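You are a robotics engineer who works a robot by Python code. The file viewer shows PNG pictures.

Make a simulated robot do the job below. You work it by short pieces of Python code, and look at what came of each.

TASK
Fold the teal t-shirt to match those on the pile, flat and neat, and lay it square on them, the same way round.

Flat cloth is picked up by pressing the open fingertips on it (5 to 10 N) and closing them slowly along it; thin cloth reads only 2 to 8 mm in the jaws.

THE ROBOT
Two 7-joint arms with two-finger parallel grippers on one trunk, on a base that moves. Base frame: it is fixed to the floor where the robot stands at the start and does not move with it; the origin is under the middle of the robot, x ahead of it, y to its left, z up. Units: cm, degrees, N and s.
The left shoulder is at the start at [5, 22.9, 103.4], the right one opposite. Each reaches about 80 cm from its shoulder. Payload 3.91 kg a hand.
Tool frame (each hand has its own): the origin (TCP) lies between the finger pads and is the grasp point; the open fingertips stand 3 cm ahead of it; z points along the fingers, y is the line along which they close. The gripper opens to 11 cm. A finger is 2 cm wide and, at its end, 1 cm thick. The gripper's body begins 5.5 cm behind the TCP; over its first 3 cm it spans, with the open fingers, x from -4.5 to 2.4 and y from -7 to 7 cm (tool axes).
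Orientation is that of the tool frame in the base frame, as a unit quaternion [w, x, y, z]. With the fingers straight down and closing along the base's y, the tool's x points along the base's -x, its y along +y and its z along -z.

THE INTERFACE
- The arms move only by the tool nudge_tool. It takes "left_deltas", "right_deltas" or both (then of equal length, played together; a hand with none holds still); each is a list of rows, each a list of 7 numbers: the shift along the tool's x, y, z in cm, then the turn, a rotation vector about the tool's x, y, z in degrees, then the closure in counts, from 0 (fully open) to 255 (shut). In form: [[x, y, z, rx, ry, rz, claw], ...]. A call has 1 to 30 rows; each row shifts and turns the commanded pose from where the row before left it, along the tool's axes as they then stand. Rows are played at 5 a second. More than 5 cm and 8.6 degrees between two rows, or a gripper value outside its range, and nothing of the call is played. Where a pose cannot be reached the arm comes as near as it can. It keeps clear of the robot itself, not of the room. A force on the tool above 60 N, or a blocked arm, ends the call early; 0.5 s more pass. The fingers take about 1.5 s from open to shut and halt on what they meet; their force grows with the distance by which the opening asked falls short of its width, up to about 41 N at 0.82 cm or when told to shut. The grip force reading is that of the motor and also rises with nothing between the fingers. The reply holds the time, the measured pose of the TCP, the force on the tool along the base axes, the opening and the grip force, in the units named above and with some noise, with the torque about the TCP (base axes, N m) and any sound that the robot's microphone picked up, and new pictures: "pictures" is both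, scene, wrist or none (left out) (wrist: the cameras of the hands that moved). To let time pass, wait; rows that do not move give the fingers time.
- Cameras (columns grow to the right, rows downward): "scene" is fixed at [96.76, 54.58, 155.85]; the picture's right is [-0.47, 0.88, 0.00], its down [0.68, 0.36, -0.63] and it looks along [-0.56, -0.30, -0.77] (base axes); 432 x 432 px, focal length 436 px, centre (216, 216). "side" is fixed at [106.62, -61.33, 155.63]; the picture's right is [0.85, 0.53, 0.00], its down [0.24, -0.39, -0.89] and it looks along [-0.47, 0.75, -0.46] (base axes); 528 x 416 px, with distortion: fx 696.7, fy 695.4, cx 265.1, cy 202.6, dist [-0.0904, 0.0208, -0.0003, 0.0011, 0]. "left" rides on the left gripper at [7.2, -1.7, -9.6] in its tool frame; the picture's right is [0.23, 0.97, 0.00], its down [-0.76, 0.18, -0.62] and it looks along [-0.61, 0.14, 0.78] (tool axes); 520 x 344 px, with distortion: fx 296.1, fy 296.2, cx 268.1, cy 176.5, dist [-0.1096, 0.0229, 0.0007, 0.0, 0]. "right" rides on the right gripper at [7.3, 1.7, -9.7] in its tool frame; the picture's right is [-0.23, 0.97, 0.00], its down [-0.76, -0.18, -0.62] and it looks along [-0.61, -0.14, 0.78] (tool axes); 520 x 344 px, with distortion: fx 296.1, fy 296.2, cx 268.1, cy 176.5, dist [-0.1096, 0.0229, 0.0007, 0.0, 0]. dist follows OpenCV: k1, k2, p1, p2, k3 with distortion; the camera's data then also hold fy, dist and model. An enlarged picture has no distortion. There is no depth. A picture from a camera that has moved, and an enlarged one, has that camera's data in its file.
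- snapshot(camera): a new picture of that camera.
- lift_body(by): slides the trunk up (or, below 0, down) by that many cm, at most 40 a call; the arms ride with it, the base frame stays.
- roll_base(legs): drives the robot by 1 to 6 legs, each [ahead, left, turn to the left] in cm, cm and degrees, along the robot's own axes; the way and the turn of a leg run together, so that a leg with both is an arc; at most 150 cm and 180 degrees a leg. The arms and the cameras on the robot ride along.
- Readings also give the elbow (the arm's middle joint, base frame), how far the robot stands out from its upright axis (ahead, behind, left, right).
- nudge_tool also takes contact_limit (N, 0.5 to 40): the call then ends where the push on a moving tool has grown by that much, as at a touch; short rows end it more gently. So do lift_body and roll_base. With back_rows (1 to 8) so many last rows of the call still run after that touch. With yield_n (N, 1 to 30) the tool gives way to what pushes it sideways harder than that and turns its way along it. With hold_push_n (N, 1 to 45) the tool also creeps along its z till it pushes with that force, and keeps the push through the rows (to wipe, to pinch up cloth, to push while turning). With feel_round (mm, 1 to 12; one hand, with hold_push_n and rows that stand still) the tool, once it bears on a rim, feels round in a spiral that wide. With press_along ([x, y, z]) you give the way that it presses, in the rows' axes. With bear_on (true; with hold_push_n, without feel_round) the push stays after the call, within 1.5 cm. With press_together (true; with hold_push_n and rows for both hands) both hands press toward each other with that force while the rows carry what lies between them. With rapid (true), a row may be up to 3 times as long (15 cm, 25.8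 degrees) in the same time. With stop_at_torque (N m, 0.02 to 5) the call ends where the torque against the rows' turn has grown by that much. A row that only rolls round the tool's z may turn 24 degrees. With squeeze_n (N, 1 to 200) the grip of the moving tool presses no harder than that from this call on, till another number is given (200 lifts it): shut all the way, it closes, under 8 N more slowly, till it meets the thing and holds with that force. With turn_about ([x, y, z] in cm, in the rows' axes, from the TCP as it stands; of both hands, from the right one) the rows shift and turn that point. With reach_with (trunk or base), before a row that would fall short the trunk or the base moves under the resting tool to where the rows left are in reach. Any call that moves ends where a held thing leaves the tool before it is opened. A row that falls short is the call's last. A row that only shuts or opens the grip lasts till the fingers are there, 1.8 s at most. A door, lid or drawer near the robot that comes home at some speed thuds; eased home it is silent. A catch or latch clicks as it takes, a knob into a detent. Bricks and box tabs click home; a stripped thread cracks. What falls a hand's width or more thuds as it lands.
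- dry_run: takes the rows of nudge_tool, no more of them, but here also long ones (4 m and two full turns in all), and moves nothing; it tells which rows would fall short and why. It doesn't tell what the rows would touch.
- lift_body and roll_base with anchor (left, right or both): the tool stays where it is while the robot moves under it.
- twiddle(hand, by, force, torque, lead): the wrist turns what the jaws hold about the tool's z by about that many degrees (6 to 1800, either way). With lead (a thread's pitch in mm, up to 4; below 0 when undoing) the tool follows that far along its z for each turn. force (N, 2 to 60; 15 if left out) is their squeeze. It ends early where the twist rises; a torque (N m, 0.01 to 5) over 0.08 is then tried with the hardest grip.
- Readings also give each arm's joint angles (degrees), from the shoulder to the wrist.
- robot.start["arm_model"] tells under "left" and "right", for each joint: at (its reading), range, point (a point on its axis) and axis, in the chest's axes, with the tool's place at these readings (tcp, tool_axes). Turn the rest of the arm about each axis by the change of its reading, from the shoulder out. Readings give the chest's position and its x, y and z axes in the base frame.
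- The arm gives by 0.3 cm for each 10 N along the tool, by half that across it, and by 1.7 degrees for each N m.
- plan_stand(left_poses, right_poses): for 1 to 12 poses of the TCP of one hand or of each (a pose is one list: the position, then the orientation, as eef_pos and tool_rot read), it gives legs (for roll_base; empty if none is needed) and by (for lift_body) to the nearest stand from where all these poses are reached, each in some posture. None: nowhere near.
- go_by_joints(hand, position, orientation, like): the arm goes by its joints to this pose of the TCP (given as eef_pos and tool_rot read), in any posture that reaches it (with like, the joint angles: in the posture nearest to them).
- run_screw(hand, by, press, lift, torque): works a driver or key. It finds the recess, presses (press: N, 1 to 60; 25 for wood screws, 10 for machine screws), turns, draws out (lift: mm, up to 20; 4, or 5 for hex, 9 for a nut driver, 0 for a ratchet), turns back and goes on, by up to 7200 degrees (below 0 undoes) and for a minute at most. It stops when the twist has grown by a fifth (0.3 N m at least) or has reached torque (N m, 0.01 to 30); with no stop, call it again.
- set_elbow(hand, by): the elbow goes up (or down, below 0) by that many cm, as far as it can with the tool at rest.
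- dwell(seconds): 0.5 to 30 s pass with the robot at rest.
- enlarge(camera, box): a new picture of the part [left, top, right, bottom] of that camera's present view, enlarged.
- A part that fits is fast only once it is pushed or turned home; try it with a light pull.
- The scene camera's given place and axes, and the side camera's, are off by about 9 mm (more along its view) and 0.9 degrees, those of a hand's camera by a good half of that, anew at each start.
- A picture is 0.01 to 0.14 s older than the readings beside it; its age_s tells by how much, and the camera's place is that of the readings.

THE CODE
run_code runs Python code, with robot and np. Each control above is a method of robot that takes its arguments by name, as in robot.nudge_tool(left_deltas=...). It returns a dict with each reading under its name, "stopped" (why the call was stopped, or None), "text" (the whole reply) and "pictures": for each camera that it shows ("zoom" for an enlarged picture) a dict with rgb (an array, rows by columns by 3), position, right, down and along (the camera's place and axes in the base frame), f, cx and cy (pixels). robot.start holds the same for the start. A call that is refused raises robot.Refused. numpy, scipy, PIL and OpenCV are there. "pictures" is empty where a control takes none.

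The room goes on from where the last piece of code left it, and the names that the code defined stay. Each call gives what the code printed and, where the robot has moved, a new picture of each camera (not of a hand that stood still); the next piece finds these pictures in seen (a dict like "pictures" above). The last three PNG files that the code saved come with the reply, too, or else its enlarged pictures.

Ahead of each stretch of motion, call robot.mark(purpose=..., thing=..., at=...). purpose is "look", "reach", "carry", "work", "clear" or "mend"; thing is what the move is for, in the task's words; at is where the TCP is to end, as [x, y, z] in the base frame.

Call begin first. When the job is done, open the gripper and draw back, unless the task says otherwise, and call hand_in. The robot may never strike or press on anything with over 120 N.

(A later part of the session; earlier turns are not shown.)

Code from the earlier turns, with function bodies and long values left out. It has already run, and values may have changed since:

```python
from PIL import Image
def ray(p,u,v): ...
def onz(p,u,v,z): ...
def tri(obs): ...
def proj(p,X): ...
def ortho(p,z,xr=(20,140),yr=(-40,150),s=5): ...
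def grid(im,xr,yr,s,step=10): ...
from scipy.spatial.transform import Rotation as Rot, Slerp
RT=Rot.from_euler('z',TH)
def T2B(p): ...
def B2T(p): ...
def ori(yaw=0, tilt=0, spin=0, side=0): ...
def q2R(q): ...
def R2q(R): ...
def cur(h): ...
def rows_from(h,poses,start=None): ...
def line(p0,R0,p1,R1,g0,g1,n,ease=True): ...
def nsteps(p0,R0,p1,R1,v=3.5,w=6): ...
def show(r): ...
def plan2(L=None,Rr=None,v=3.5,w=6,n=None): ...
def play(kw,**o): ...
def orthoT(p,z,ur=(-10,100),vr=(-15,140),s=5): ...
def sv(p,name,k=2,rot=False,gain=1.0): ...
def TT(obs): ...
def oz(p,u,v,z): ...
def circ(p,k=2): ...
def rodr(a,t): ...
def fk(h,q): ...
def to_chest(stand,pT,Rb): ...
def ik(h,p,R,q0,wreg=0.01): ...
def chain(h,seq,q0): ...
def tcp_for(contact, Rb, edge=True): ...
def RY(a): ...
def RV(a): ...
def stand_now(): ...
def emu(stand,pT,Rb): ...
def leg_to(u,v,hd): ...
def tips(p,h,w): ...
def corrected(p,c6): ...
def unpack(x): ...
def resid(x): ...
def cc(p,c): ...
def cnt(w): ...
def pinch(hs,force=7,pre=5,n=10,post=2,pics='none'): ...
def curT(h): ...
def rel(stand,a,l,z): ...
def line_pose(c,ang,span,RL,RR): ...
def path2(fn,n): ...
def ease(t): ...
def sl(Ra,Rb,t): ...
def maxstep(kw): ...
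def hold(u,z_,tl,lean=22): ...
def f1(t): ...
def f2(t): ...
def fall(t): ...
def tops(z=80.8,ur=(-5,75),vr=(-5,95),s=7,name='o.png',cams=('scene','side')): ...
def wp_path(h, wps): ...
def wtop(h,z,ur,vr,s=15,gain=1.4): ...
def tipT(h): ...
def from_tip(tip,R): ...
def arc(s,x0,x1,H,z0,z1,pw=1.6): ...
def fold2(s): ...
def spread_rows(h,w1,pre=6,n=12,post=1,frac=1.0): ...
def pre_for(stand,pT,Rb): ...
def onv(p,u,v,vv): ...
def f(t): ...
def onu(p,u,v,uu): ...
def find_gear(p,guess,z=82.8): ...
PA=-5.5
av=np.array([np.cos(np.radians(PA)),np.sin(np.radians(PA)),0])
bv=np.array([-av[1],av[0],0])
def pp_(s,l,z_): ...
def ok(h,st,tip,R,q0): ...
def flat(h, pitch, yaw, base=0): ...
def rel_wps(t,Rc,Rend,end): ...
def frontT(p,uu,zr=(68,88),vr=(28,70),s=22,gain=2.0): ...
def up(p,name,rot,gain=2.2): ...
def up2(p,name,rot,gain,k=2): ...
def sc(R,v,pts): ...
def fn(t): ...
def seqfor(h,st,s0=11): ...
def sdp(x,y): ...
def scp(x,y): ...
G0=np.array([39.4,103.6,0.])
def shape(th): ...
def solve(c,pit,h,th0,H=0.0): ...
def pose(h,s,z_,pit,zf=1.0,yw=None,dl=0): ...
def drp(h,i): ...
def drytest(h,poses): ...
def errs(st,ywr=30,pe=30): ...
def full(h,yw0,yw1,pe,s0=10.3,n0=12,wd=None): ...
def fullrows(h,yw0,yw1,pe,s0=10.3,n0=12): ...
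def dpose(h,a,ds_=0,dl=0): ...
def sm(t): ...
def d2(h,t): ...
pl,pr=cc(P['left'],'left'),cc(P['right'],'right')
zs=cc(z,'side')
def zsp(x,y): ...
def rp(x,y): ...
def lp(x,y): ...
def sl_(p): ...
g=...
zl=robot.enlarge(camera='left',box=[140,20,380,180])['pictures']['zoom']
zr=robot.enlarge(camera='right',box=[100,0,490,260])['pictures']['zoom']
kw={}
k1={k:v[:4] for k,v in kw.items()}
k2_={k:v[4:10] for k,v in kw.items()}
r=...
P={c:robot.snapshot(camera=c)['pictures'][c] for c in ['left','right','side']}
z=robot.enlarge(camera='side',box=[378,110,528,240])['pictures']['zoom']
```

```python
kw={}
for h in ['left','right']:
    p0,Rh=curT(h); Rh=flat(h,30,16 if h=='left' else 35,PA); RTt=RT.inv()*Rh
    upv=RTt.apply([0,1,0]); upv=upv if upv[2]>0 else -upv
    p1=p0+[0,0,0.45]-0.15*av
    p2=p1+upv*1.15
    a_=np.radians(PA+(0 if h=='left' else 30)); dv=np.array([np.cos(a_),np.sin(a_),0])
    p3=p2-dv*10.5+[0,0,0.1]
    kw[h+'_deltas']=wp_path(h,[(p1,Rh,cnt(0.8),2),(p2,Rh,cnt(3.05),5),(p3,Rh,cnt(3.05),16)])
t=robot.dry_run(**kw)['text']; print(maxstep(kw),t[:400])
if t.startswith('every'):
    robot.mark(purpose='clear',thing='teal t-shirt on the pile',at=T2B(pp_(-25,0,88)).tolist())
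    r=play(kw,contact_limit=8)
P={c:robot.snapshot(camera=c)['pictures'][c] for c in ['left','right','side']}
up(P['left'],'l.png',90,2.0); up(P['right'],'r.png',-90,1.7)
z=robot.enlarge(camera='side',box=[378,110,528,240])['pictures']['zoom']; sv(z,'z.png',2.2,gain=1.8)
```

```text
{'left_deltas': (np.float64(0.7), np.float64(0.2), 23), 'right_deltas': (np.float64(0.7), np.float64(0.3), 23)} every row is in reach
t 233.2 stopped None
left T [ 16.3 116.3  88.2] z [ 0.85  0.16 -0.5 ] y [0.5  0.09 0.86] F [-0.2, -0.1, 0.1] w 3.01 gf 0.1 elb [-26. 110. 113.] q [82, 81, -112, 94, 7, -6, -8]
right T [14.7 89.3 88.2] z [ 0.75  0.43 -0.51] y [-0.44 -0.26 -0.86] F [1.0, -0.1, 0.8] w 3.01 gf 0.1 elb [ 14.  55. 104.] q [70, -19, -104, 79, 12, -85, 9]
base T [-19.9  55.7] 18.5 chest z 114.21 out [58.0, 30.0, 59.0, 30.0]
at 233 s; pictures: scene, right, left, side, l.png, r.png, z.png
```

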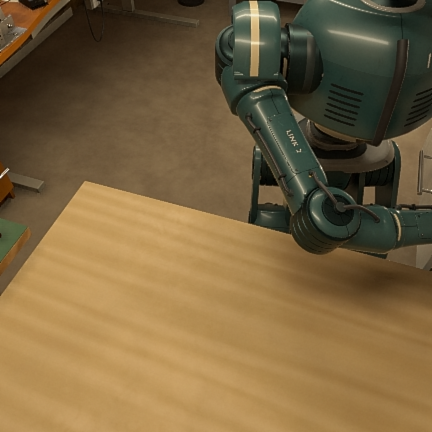

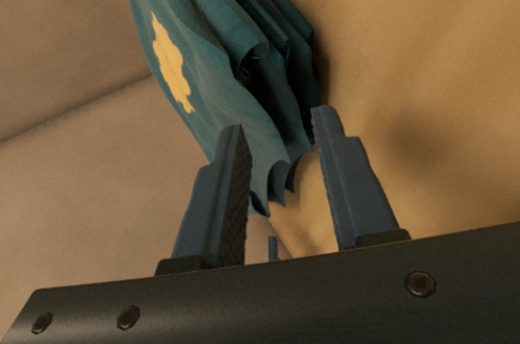

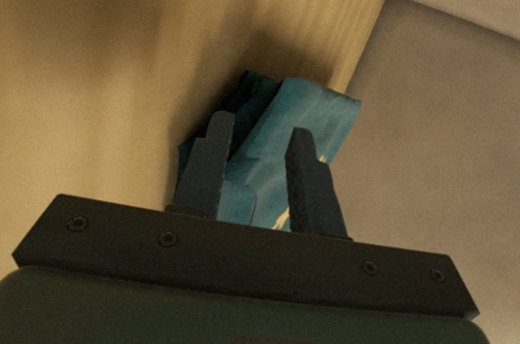

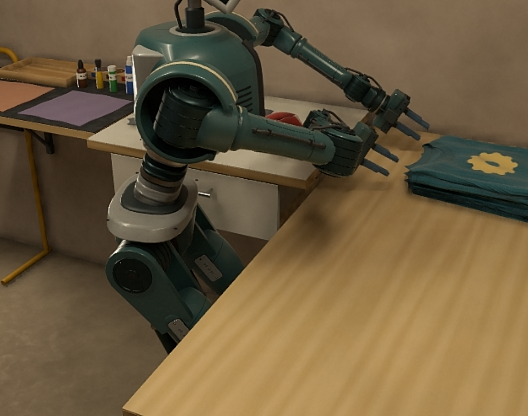

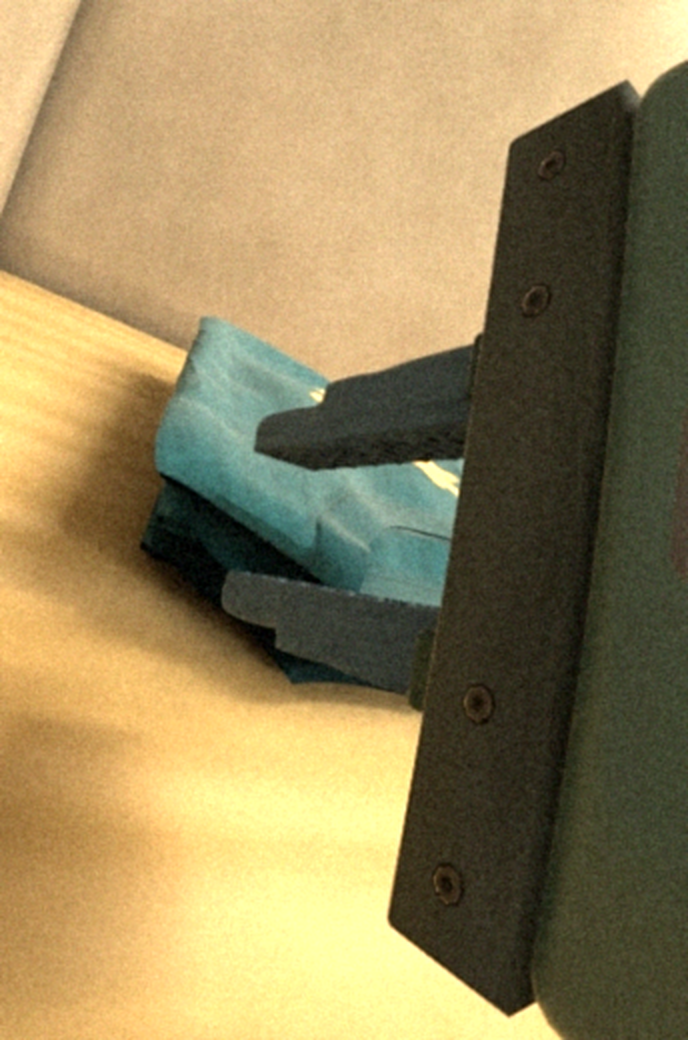

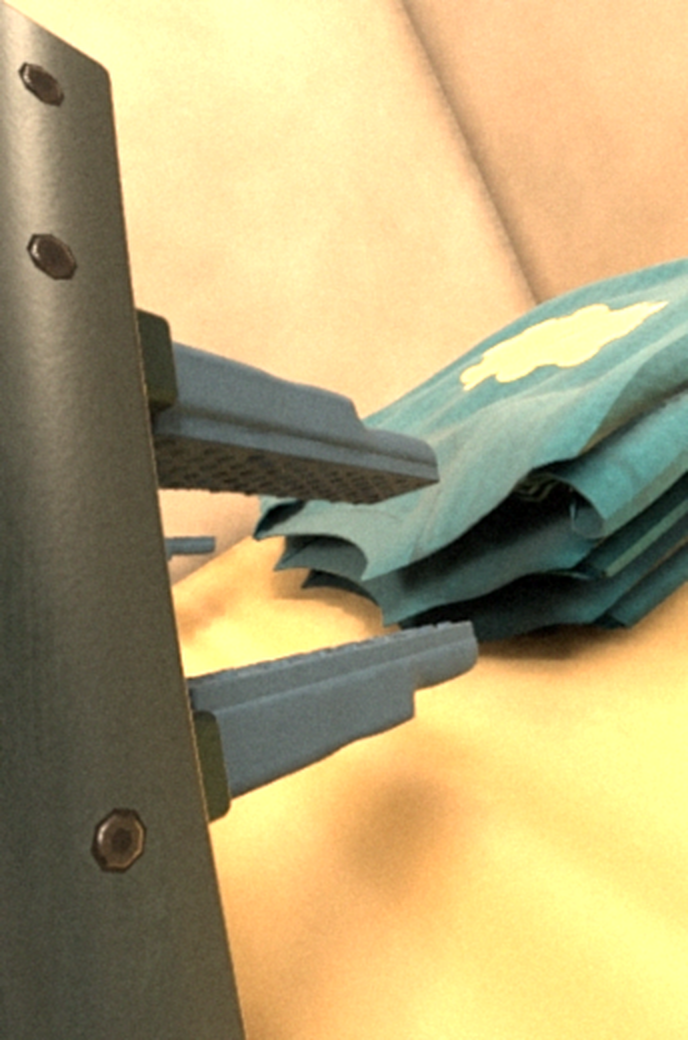

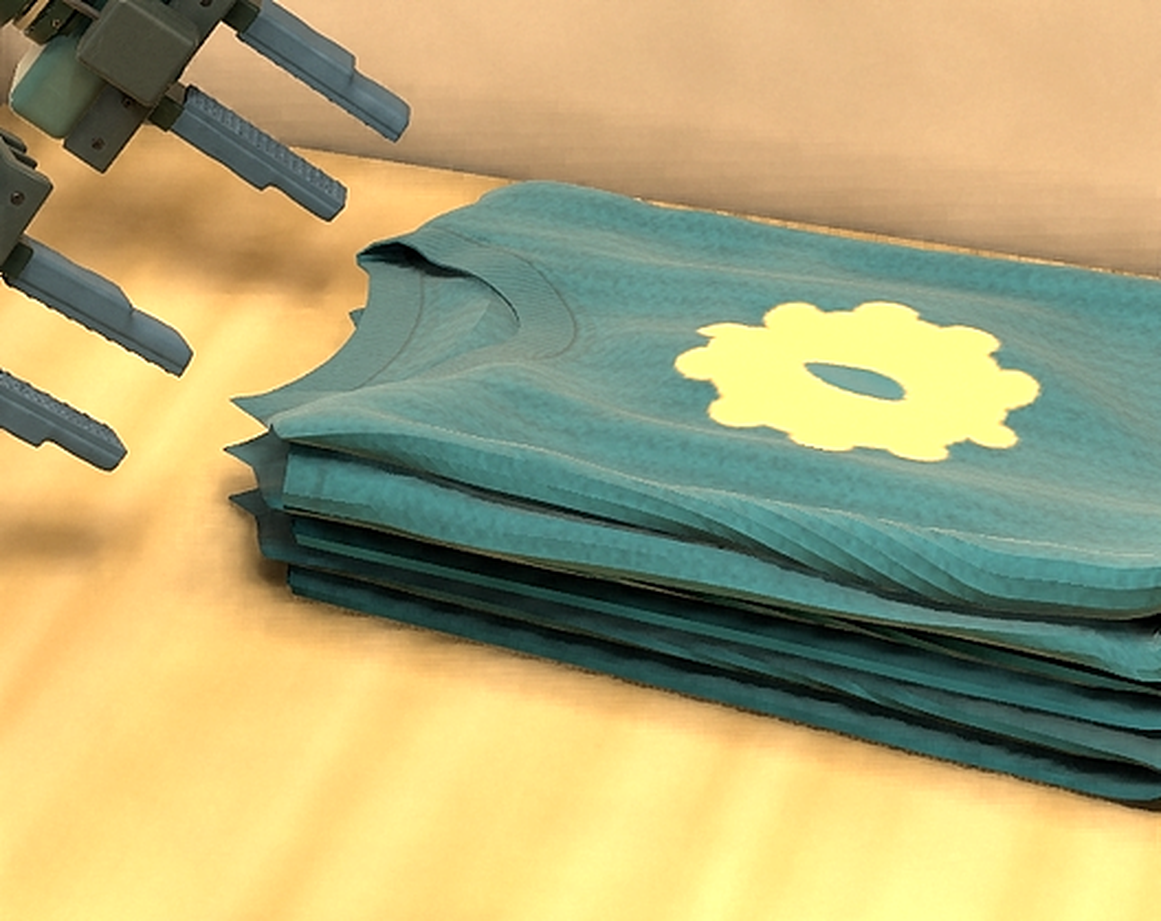

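```python
kw=plan2((np.array([13,112,112.]),flat('left',45,10),0),(np.array([15,73,110.]),flat('right',42,20),0),n=14)
t=robot.dry_run(**kw)['text']; print(maxstep(kw),t[:400])
if t.startswith('every'):
    robot.mark(purpose='clear',thing='teal t-shirt on the pile',at=T2B([13,112,112]).tolist())
    r=play(kw)
P={c:robot.snapshot(camera=c)['pictures'][c] for c in ['left','right','side']}
up(P['left'],'l.png',90,1.6); up(P['right'],'r.png',-90,1.5)
ims=[wtop('left',86,(14,62),(82,126),s=14,gain=1.7),wtop('right',86,(14,62),(82,126),s=14,gain=1.6),wtop('side',86,(14,62),(82,126),s=14,gain=1.7)]
Image.fromarray(np.hstack(ims)).save('o.png')
```

```text
{'left_deltas': (np.float64(2.2), np.float64(1.4), 14), 'right_deltas': (np.float64(2.5), np.float64(1.4), 14)} every row is in reach
t 237.1 stopped None
left T [ 13.1 112.1 112. ] z [ 0.7   0.12 -0.71] y [0.7  0.12 0.71] F [-0.2, 0.1, 0.1] w 11.0 gf 0.0 elb [-29. 109. 116.] q [131, 86, -112, 106, 88, -63, -76]
right T [ 14.9  72.9 110. ] z [ 0.7   0.26 -0.67] y [-0.63 -0.23 -0.75] F [0.7, 0.1, 0.7] w 11.0 gf 0.0 elb [ 21.  45. 122.] q [103, 4, -83, 117, 59, -107, 15]
base T [-19.9  55.7] 18.5 chest z 114.21 out [56.0, 30.0, 60.0, 30.0]
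at 237 s; pictures: scene, right, left, side, l.png, r.png, o.png
```

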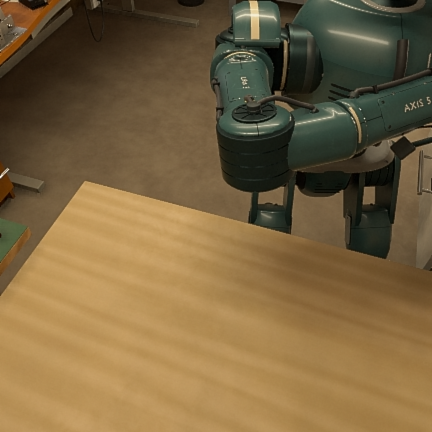

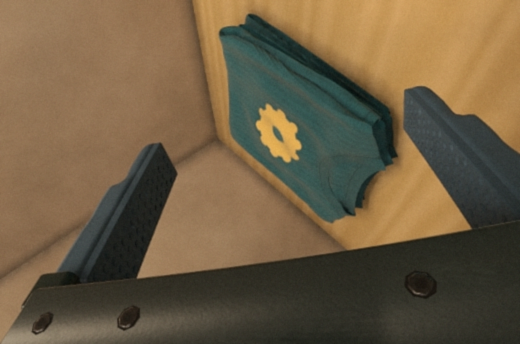

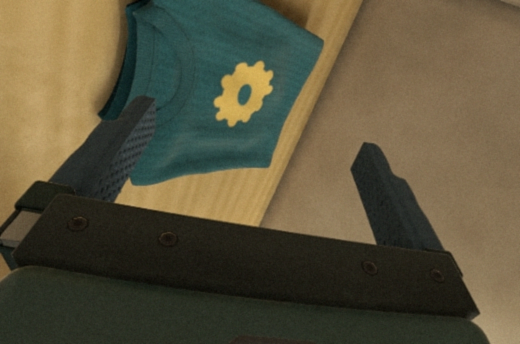

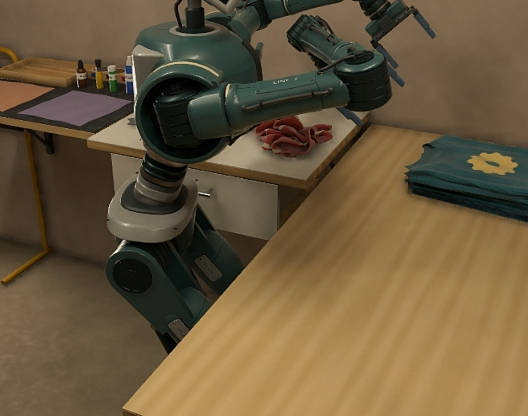

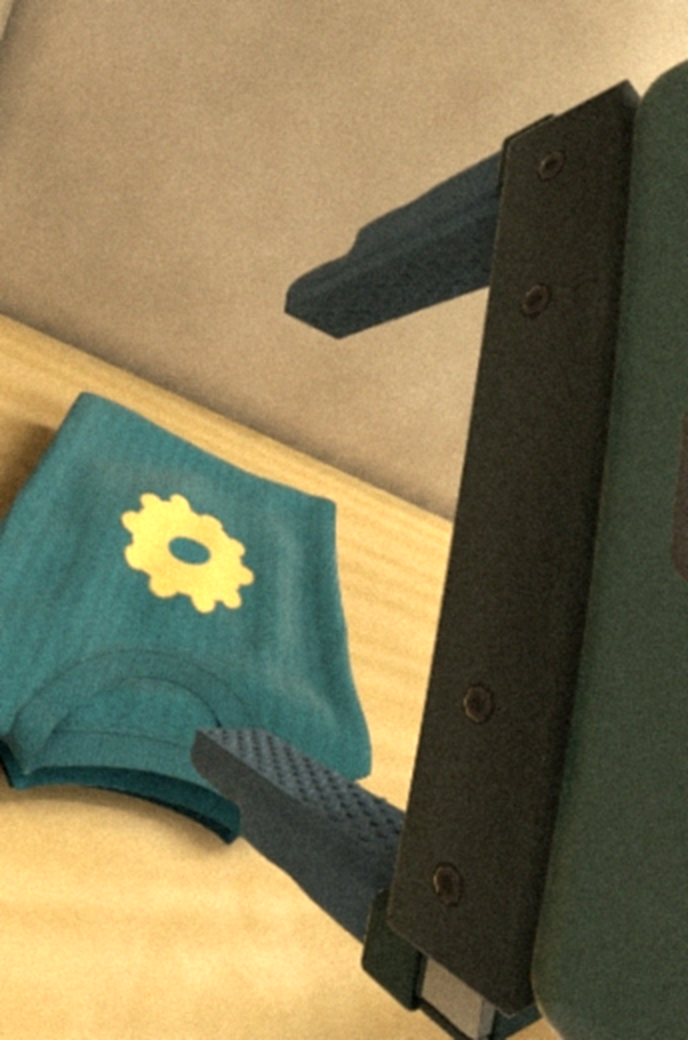

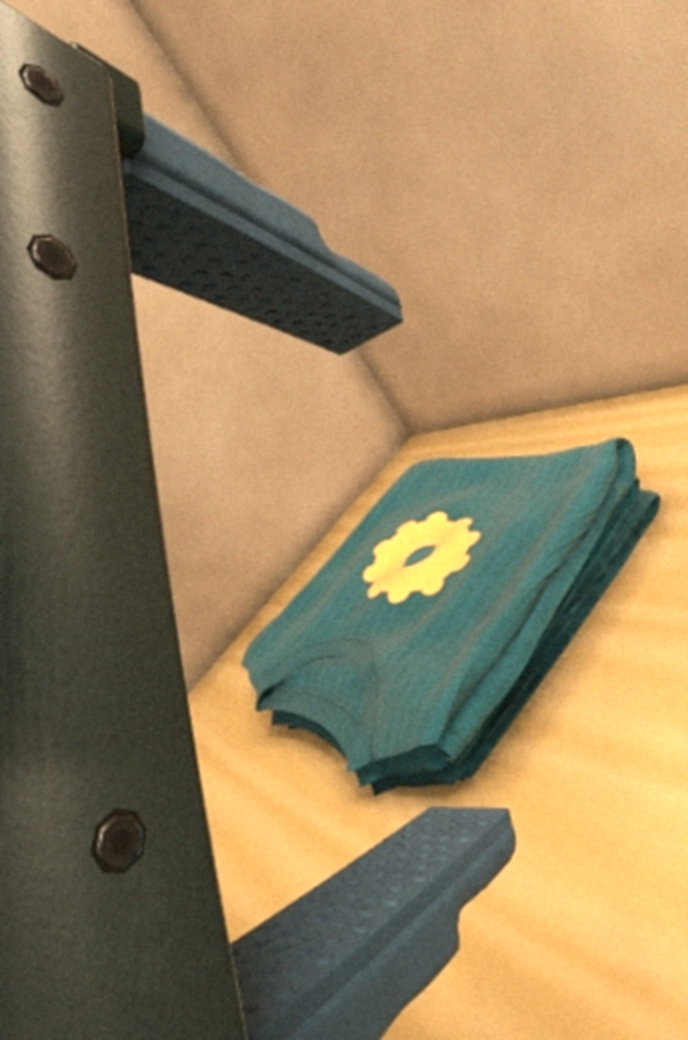

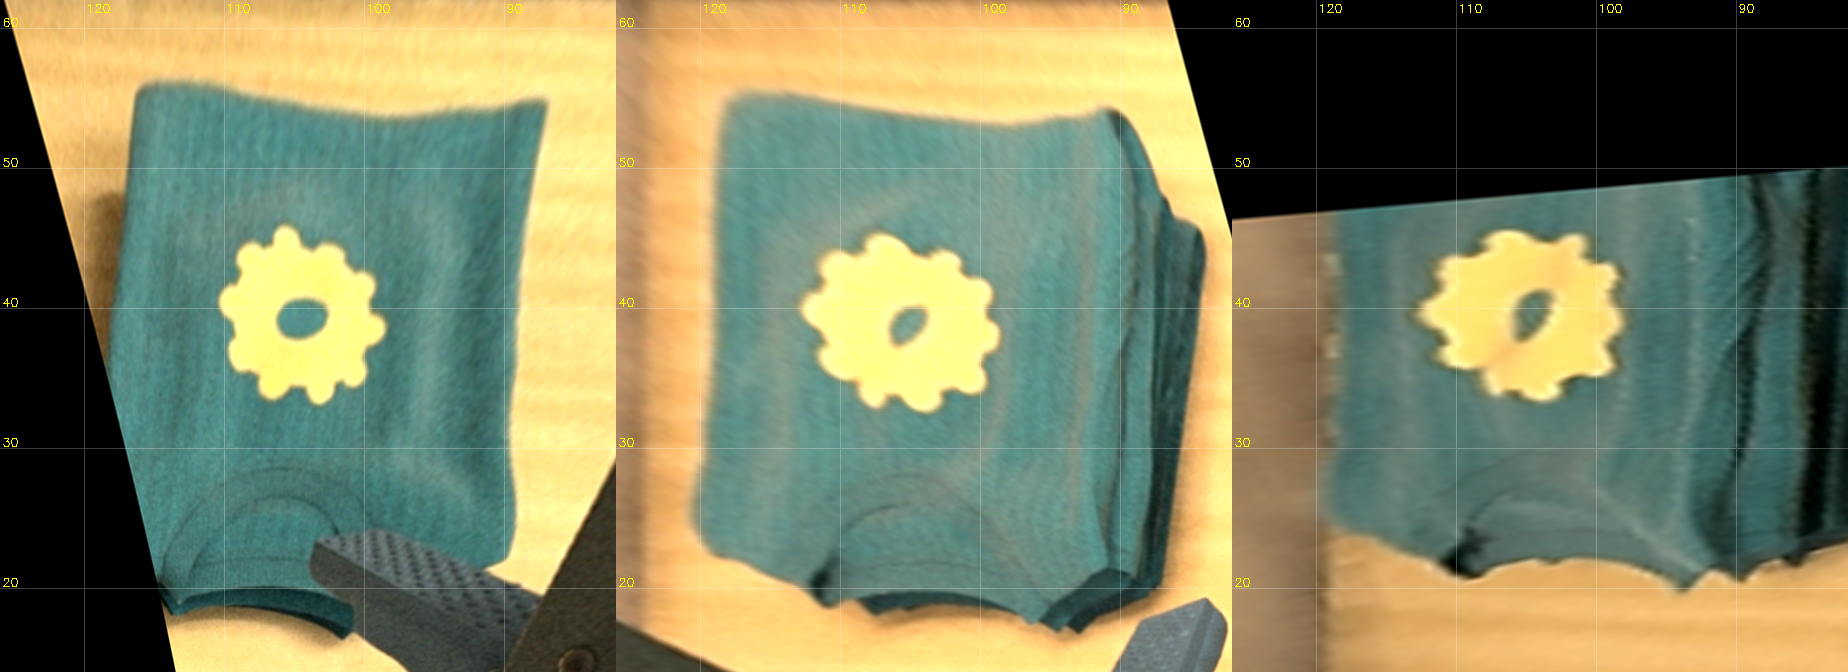

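```python
zr=robot.enlarge(camera='right',box=[200,0,410,140])['pictures']['zoom']; Image.fromarray(np.clip(zr['rgb']*1.9,0,255).astype(np.uint8)).resize((1300,868),Image.LANCZOS).rotate(-90,expand=True).save('r.png')
zr2=robot.enlarge(camera='right',box=[205,5,305,72])['pictures']['zoom']; Image.fromarray(np.clip(zr2['rgb']*2.2,0,255).astype(np.uint8)).resize((1040,694),Image.LANCZOS).rotate(-90,expand=True).save('r2.png')
zl=robot.enlarge(camera='left',box=[70,0,355,190])['pictures']['zoom']; Image.fromarray(np.clip(zl['rgb']*1.9,0,255).astype(np.uint8)).resize((1300,868),Image.LANCZOS).rotate(90,expand=True).save('l.png')
pl,pr=cc(P['left'],'left'),cc(P['right'],'right')
for nm,a,b in [('gear',lp(189,550),rp(420,556)),('far-right',lp(334,501),rp(620,438)),('far-left',lp(84,393),rp(417,463)),('near-right shoulder',lp(369,773),rp(443,745))]:
    g=TT([a,b]); print(nm,g,sl_(g[0]))
```

```text
gear (array([ 38.6, 104.7,  86.3]), [0.21, 0.21]) [-0.9  1.  86.3]
far-right (array([51.7, 89. , 87.9]), [0.18, 0.18]) [ 13.6 -13.4  87.9]
far-left (array([ 54. , 116.1,  86.8]), [0.11, 0.11]) [13.3 13.8 86.8]
near-right shoulder (array([21.8, 90.2, 86.2]), [0.24, 0.24]) [-16.2 -15.   86.2]
at 237 s; pictures: r.png, r2.png, l.png
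```

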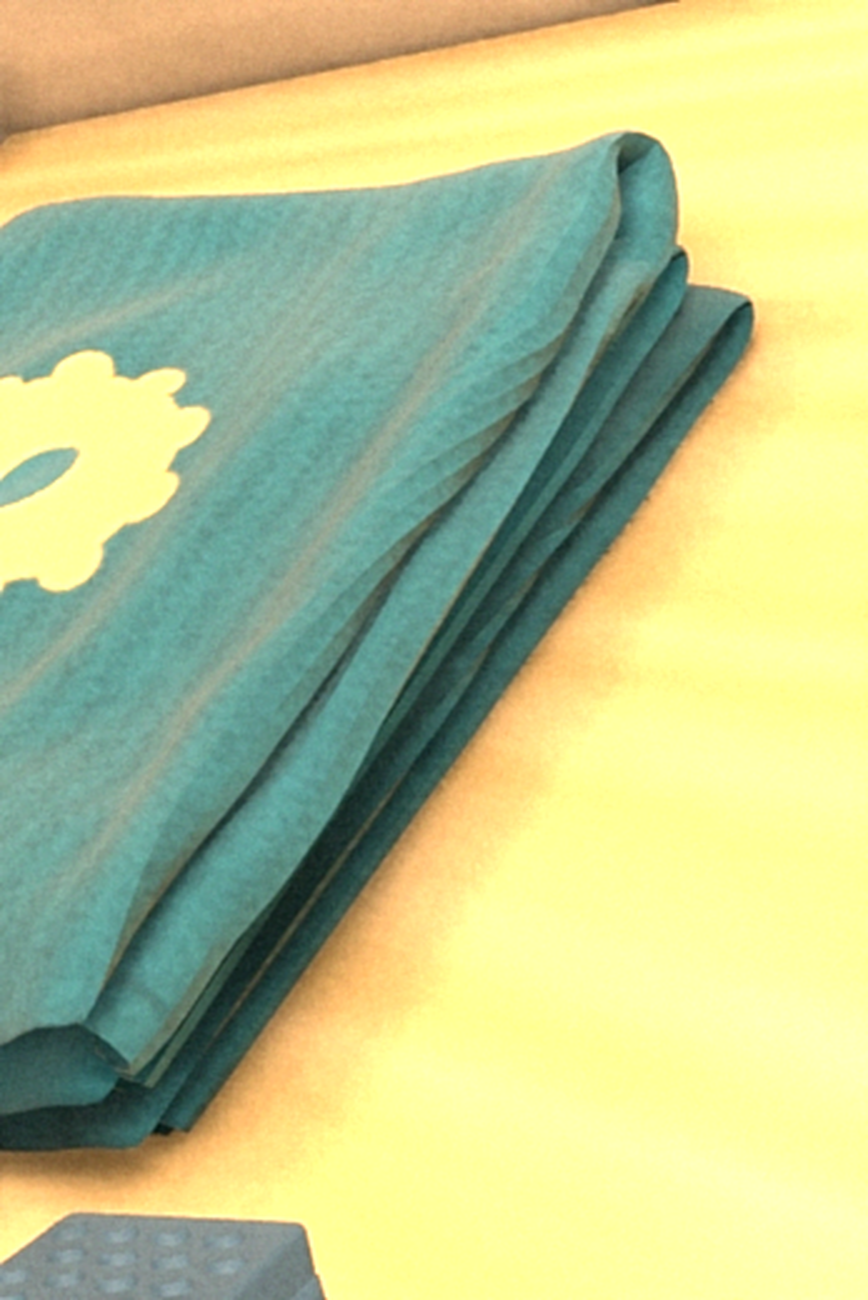

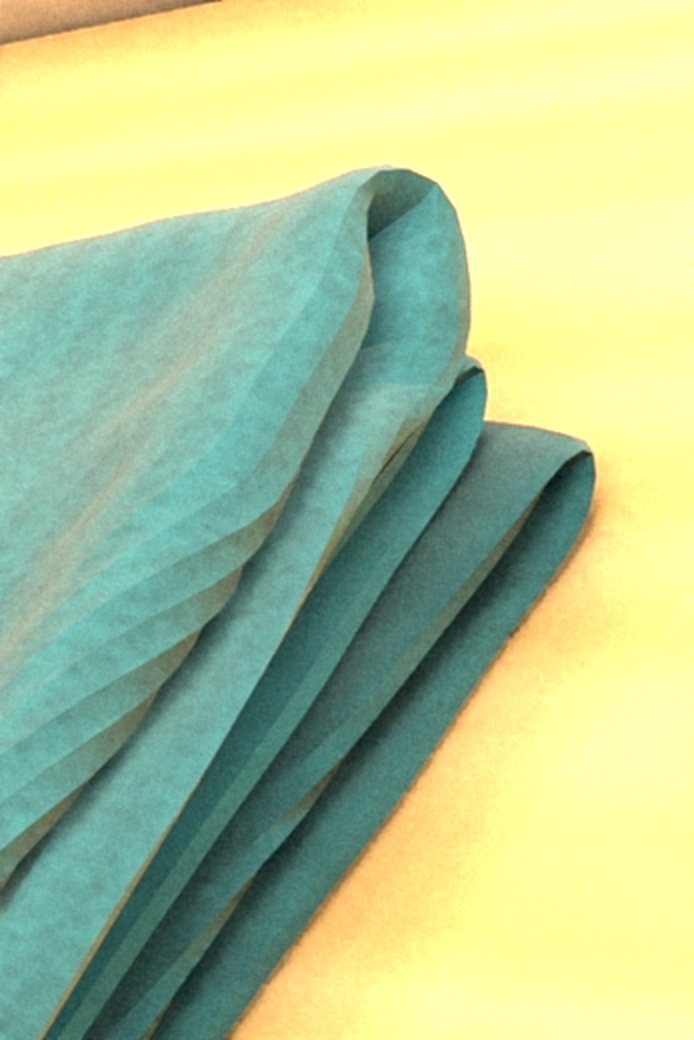

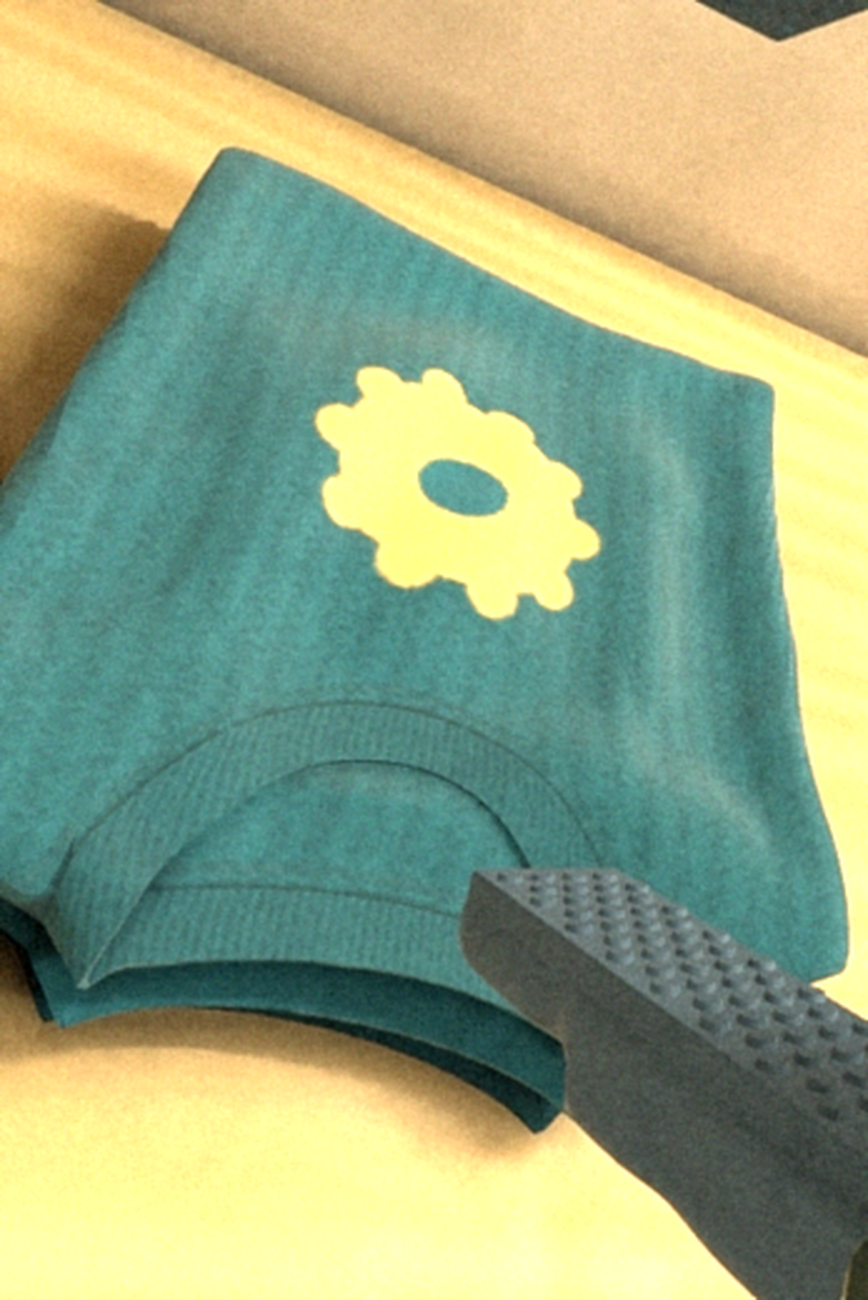

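```python
def patrows(pit,yw,s_=14.2,l_=-12.2,zl=86.2):
    R=flat('left',pit,yw)
    a=line(*cur('left'),T2B(from_tip(pp_(s_-1.0,l_,91.0),R)),R,0,255,18)
    for k in range(1,7): a.append((T2B(from_tip(pp_(s_-1.0+k/6,l_,91.0+(zl-91.0)*k/6),R)),R,255))
    return rows_from('left',a)
for pit,yw in [(48,6),(45,6),(42,6),(45,0)]:
    print(pit,yw,robot.dry_run(left_deltas=patrows(pit,yw))['text'][:260])
```

```text
48 6 left hand would fall short: row 22, 23, 24 (row 22: joint 4 at its end (1 is at the shoulder); short by 0.8 cm and 0.0 degrees; the last pose is in reach with the trunk moved by -10.0 cm; with reach_with the robot looks for a place from which the rows are in r
45 6 left hand would fall short: row 24 (row 24: the arm is stretched; short by 0.7 cm and 0.0 degrees; the last pose is in reach with the trunk moved by -5.0 cm; with reach_with the robot looks for a place from which the rows are in reach)
42 6 every row is in reach
45 0 left hand would fall short: row 24 (row 24: the arm is stretched; short by 0.6 cm and 0.0 degrees; the last pose is in reach with the trunk moved by -5.0 cm; with reach_with the robot looks for a place from which the rows are in reach)
at 237 s; pictures: scene, side
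```

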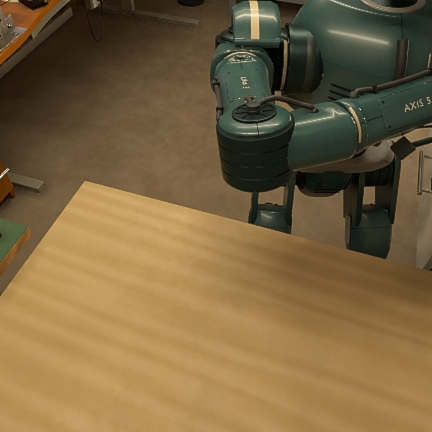

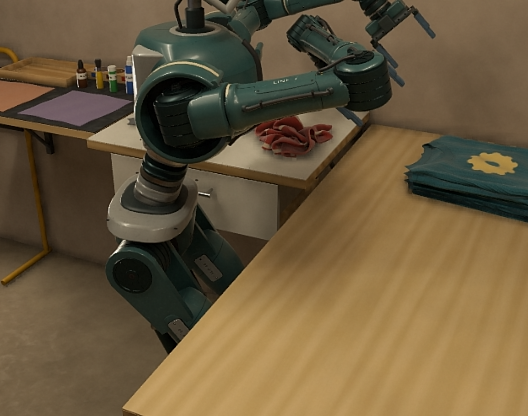

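```python
def camtop(pit,yw):
    p_=np.radians(pit); zt_=np.array([np.cos(p_),0,-np.sin(p_)]); xt_=np.array([np.sin(p_),0,np.cos(p_)])
    return RT*Rot.from_euler('z',yw,degrees=True)*Rot.from_matrix(np.stack([xt_,np.cross(zt_,xt_),zt_],1))
def patrows(pit,yw,s_=14.0,l_=-12.0,zl=86.3,g=cnt(0.8)):
    R=camtop(pit,yw)
    a=line(*cur('left'),T2B(from_tip(pp_(s_-0.6,l_,91.0),R)),R,0,g,20)
    for k in range(1,7): a.append((T2B(from_tip(pp_(s_-0.6+0.6*k/6,l_,91.0+(zl-91.0)*k/6),R)),R,g))
    return rows_from('left',a)
for pit,yw in [(42,2),(40,2),(38,2),(36,2)]:
    rows=patrows(pit,yw); print(pit,yw,maxstep({'left_deltas':rows}),robot.dry_run(left_deltas=rows)['text'][:260])
```

```text
42 2 {'left_deltas': (np.float64(3.0), np.float64(6.1), 26)} every row is in reach
40 2 {'left_deltas': (np.float64(3.0), np.float64(6.1), 26)} every row is in reach
38 2 {'left_deltas': (np.float64(3.0), np.float64(6.1), 26)} every row is in reach
36 2 {'left_deltas': (np.float64(3.0), np.float64(6.1), 26)} every row is in reach
at 237 s; pictures: scene, side
```

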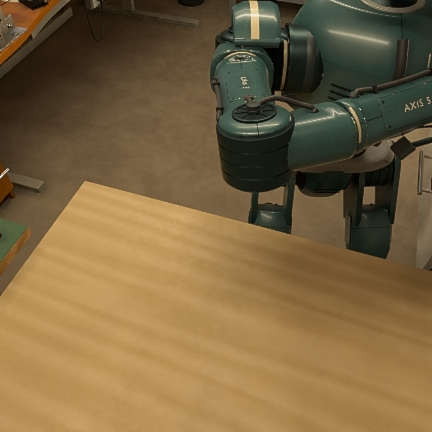

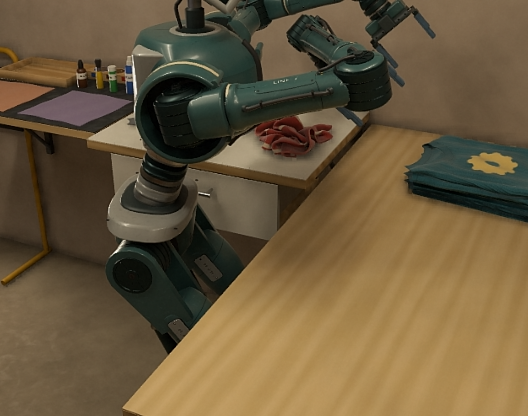

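```python
Rp=camtop(41,2); gp=cnt(0.8)
kw=plan2((from_tip(pp_(13.4,-12.0,91.0),Rp),Rp,gp),None,n=19)
t=robot.dry_run(**kw)['text']; print(maxstep(kw),t[:200])
if t.startswith('every'):
    robot.mark(purpose='reach',thing='raised corner of the folded teal t-shirt',at=T2B(from_tip(pp_(14,-12.0,86.4),Rp)).tolist())
    r=play(kw)
P={c:robot.snapshot(camera=c)['pictures'][c] for c in ['left','right']}
sv(P['left'],'l.png',2,gain=1.7)
zr2=robot.enlarge(camera='right',box=[170,0,320,100])['pictures']['zoom']; Image.fromarray(np.clip(zr2['rgb']*2.2,0,255).astype(np.uint8)).resize((1040,694),Image.LANCZOS).rotate(-90,expand=True).save('r2.png')
```

```text
{'left_deltas': (np.float64(3.1), np.float64(6.5), 19)} every row is in reach
t 241.4 stopped None
left T [49.3 90.4 93. ] z [ 0.75  0.03 -0.66] y [ 0.04 -1.   -0.  ] F [-0.1, 0.3, -0.1] w 0.78 gf 0.0 elb [  6.  91. 113.] q [88, 9, -113, 37, 93, -27, -161]
right T [ 14.9  72.9 110. ] z [ 0.7   0.26 -0.67] y [-0.63 -0.23 -0.75] F [0.9, -0.1, 0.7] w 11.0 gf 0.0 elb [ 21.  45. 122.] q [103, 4, -83, 117, 59, -107, 15]
base T [-19.9  55.7] 18.5 chest z 114.26 out [80.0, 30.0, 33.0, 30.0]
at 241 s; pictures: scene, left, side, l.png, r2.png
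```

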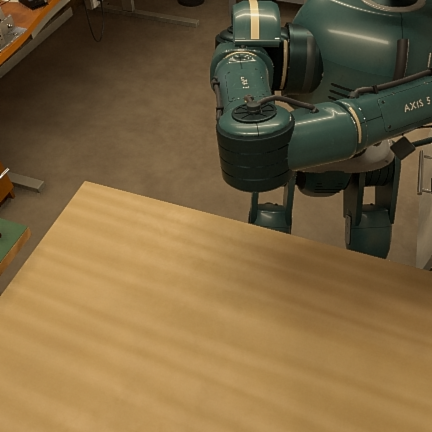

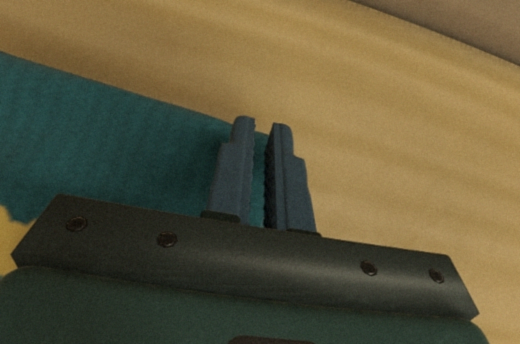

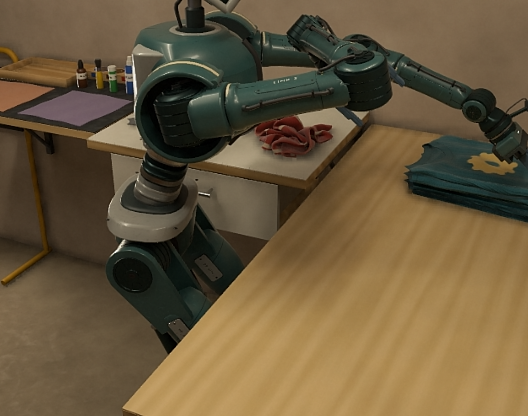

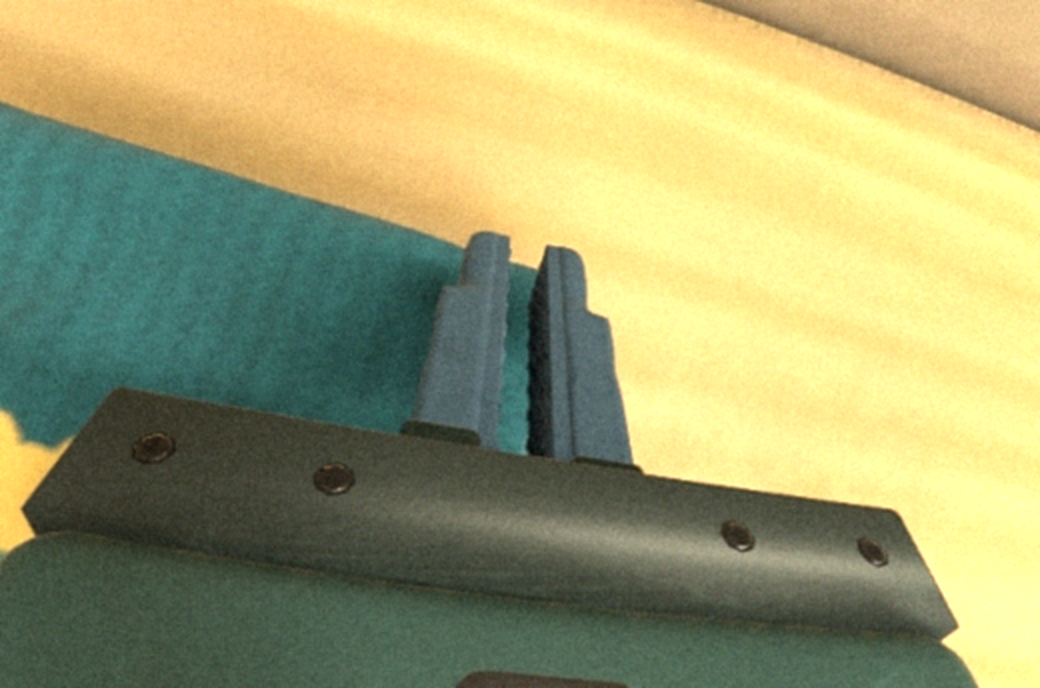

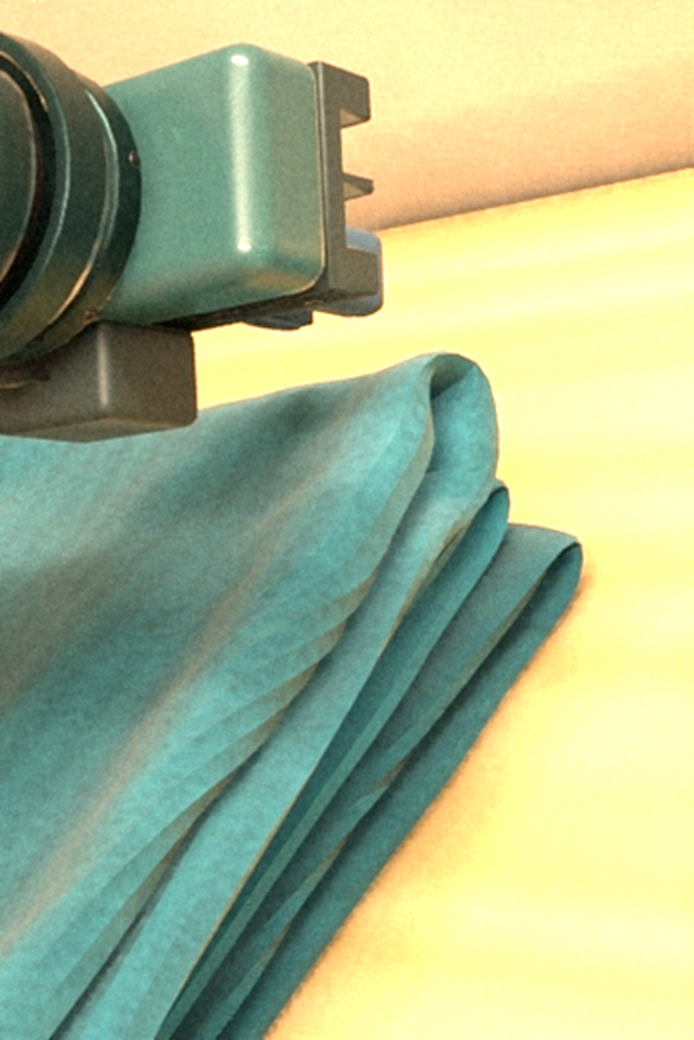

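```python
pl=cc(P['left'],'left')
for x,y in [(0,102),(240,175),(460,238),(522,266)]:
    print([sl_(oz(pl,x/2-0.25,y/2-0.25,zz)).tolist() for zz in (85.5,86.5,87.5)])
zc=cc(zr2,'right')
def zrp(x,y): return (zc,y/2-0.25,(693-x)/2-0.25)
print('finger low corner',sl_(tipT('left')))
for nm,(x,y) in {'crest':(440,353),'front':(497,440),'pile front':(508,495),'finger':(383,300)}.items():
    print(nm,[sl_(oz(*zrp(x,y),zz)).tolist() for zz in (83.5,85.5,87.5,90.3)])
```

```text
[[15.4, 7.9, 85.5], [15.0, 7.0, 86.5], [14.7, 6.0, 87.5]]
[[15.5, -1.4, 85.5], [15.2, -2.0, 86.5], [14.8, -2.4, 87.5]]
[[15.8, -9.6, 85.5], [15.4, -9.7, 86.5], [15.1, -9.8, 87.5]]
[[15.5, -12.1, 85.5], [15.2, -12.0, 86.5], [14.8, -12.0, 87.5]]
finger low corner [ 13.4 -11.9  91.1]
crest [[19.6, -8.7, 83.5], [16.8, -10.7, 85.5], [13.9, -12.9, 87.5], [9.9, -15.9, 90.3]]
front [[15.3, -12.4, 83.5], [12.6, -14.4, 85.5], [10.1, -16.2, 87.5], [6.4, -18.9, 90.3]]
pile front [[12.9, -13.8, 83.5], [10.4, -15.6, 85.5], [8.0, -17.4, 87.5], [4.5, -20.0, 90.3]]
finger [[22.9, -5.1, 83.5], [19.8, -7.4, 85.5], [16.7, -9.8, 87.5], [12.4, -13.2, 90.3]]
at 241 s; pictures: none, as the robot has not moved
```

```python
kw={'left_deltas':wp_path('left',[(from_tip(pp_(13.9,-11.9,88.4),Rp),Rp,gp,4),(from_tip(pp_(14.0,-11.9,85.9),Rp),Rp,gp,7)])}
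t=robot.dry_run(**kw)['text']; print(t[:200])
def corner(name):
    z_=robot.enlarge(camera='right',box=[170,0,320,100])['pictures']['zoom']; return np.array(Image.fromarray(np.clip(z_['rgb']*2.2,0,255).astype(np.uint8)).resize((1040,694),Image.LANCZOS).rotate(-90,expand=True))
c0=corner('a')
if t.startswith('every'):
    robot.mark(purpose='work',thing='pat the corner of the teal t-shirt flat',at=T2B(from_tip(pp_(14,-11.9,85.9),Rp)).tolist())
    r=play(kw,contact_limit=4); print(sl_(tipT('left')))
    c1=corner('b')
    pl1=robot.snapshot(camera='left')['pictures']['left']; sv(pl1,'l.png',2,gain=1.7)
    zs_=robot.enlarge(camera='side',box=[418,130,528,230])['pictures']['zoom']; sv(zs_,'z.png',2,gain=1.8)
    Image.fromarray(np.hstack([c0,c1])).save('r2.png')
```

```text
every row is in reach
t 244.2 stopped None
left T [49.8 90.3 88.1] z [ 0.76  0.03 -0.65] y [ 0.03 -1.    0.  ] F [0.3, -0.4, 2.5] w 0.78 gf 0.5 elb [  6.  89. 108.] q [79, 4, -100, 23, 91, -26, -173]
right T [ 14.9  72.9 110. ] z [ 0.7   0.26 -0.67] y [-0.63 -0.23 -0.75] F [0.9, 0.0, 0.5] w 11.0 gf 0.1 elb [ 21.  45. 122.] q [103, 4, -83, 117, 59, -107, 15]
base T [-19.9  55.7] 18.5 chest z 114.22 out [80.0, 30.0, 30.0, 30.0]
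[ 13.9 -12.   86.1]
at 244 s; pictures: scene, left, side, l.png, z.png, r2.png
```

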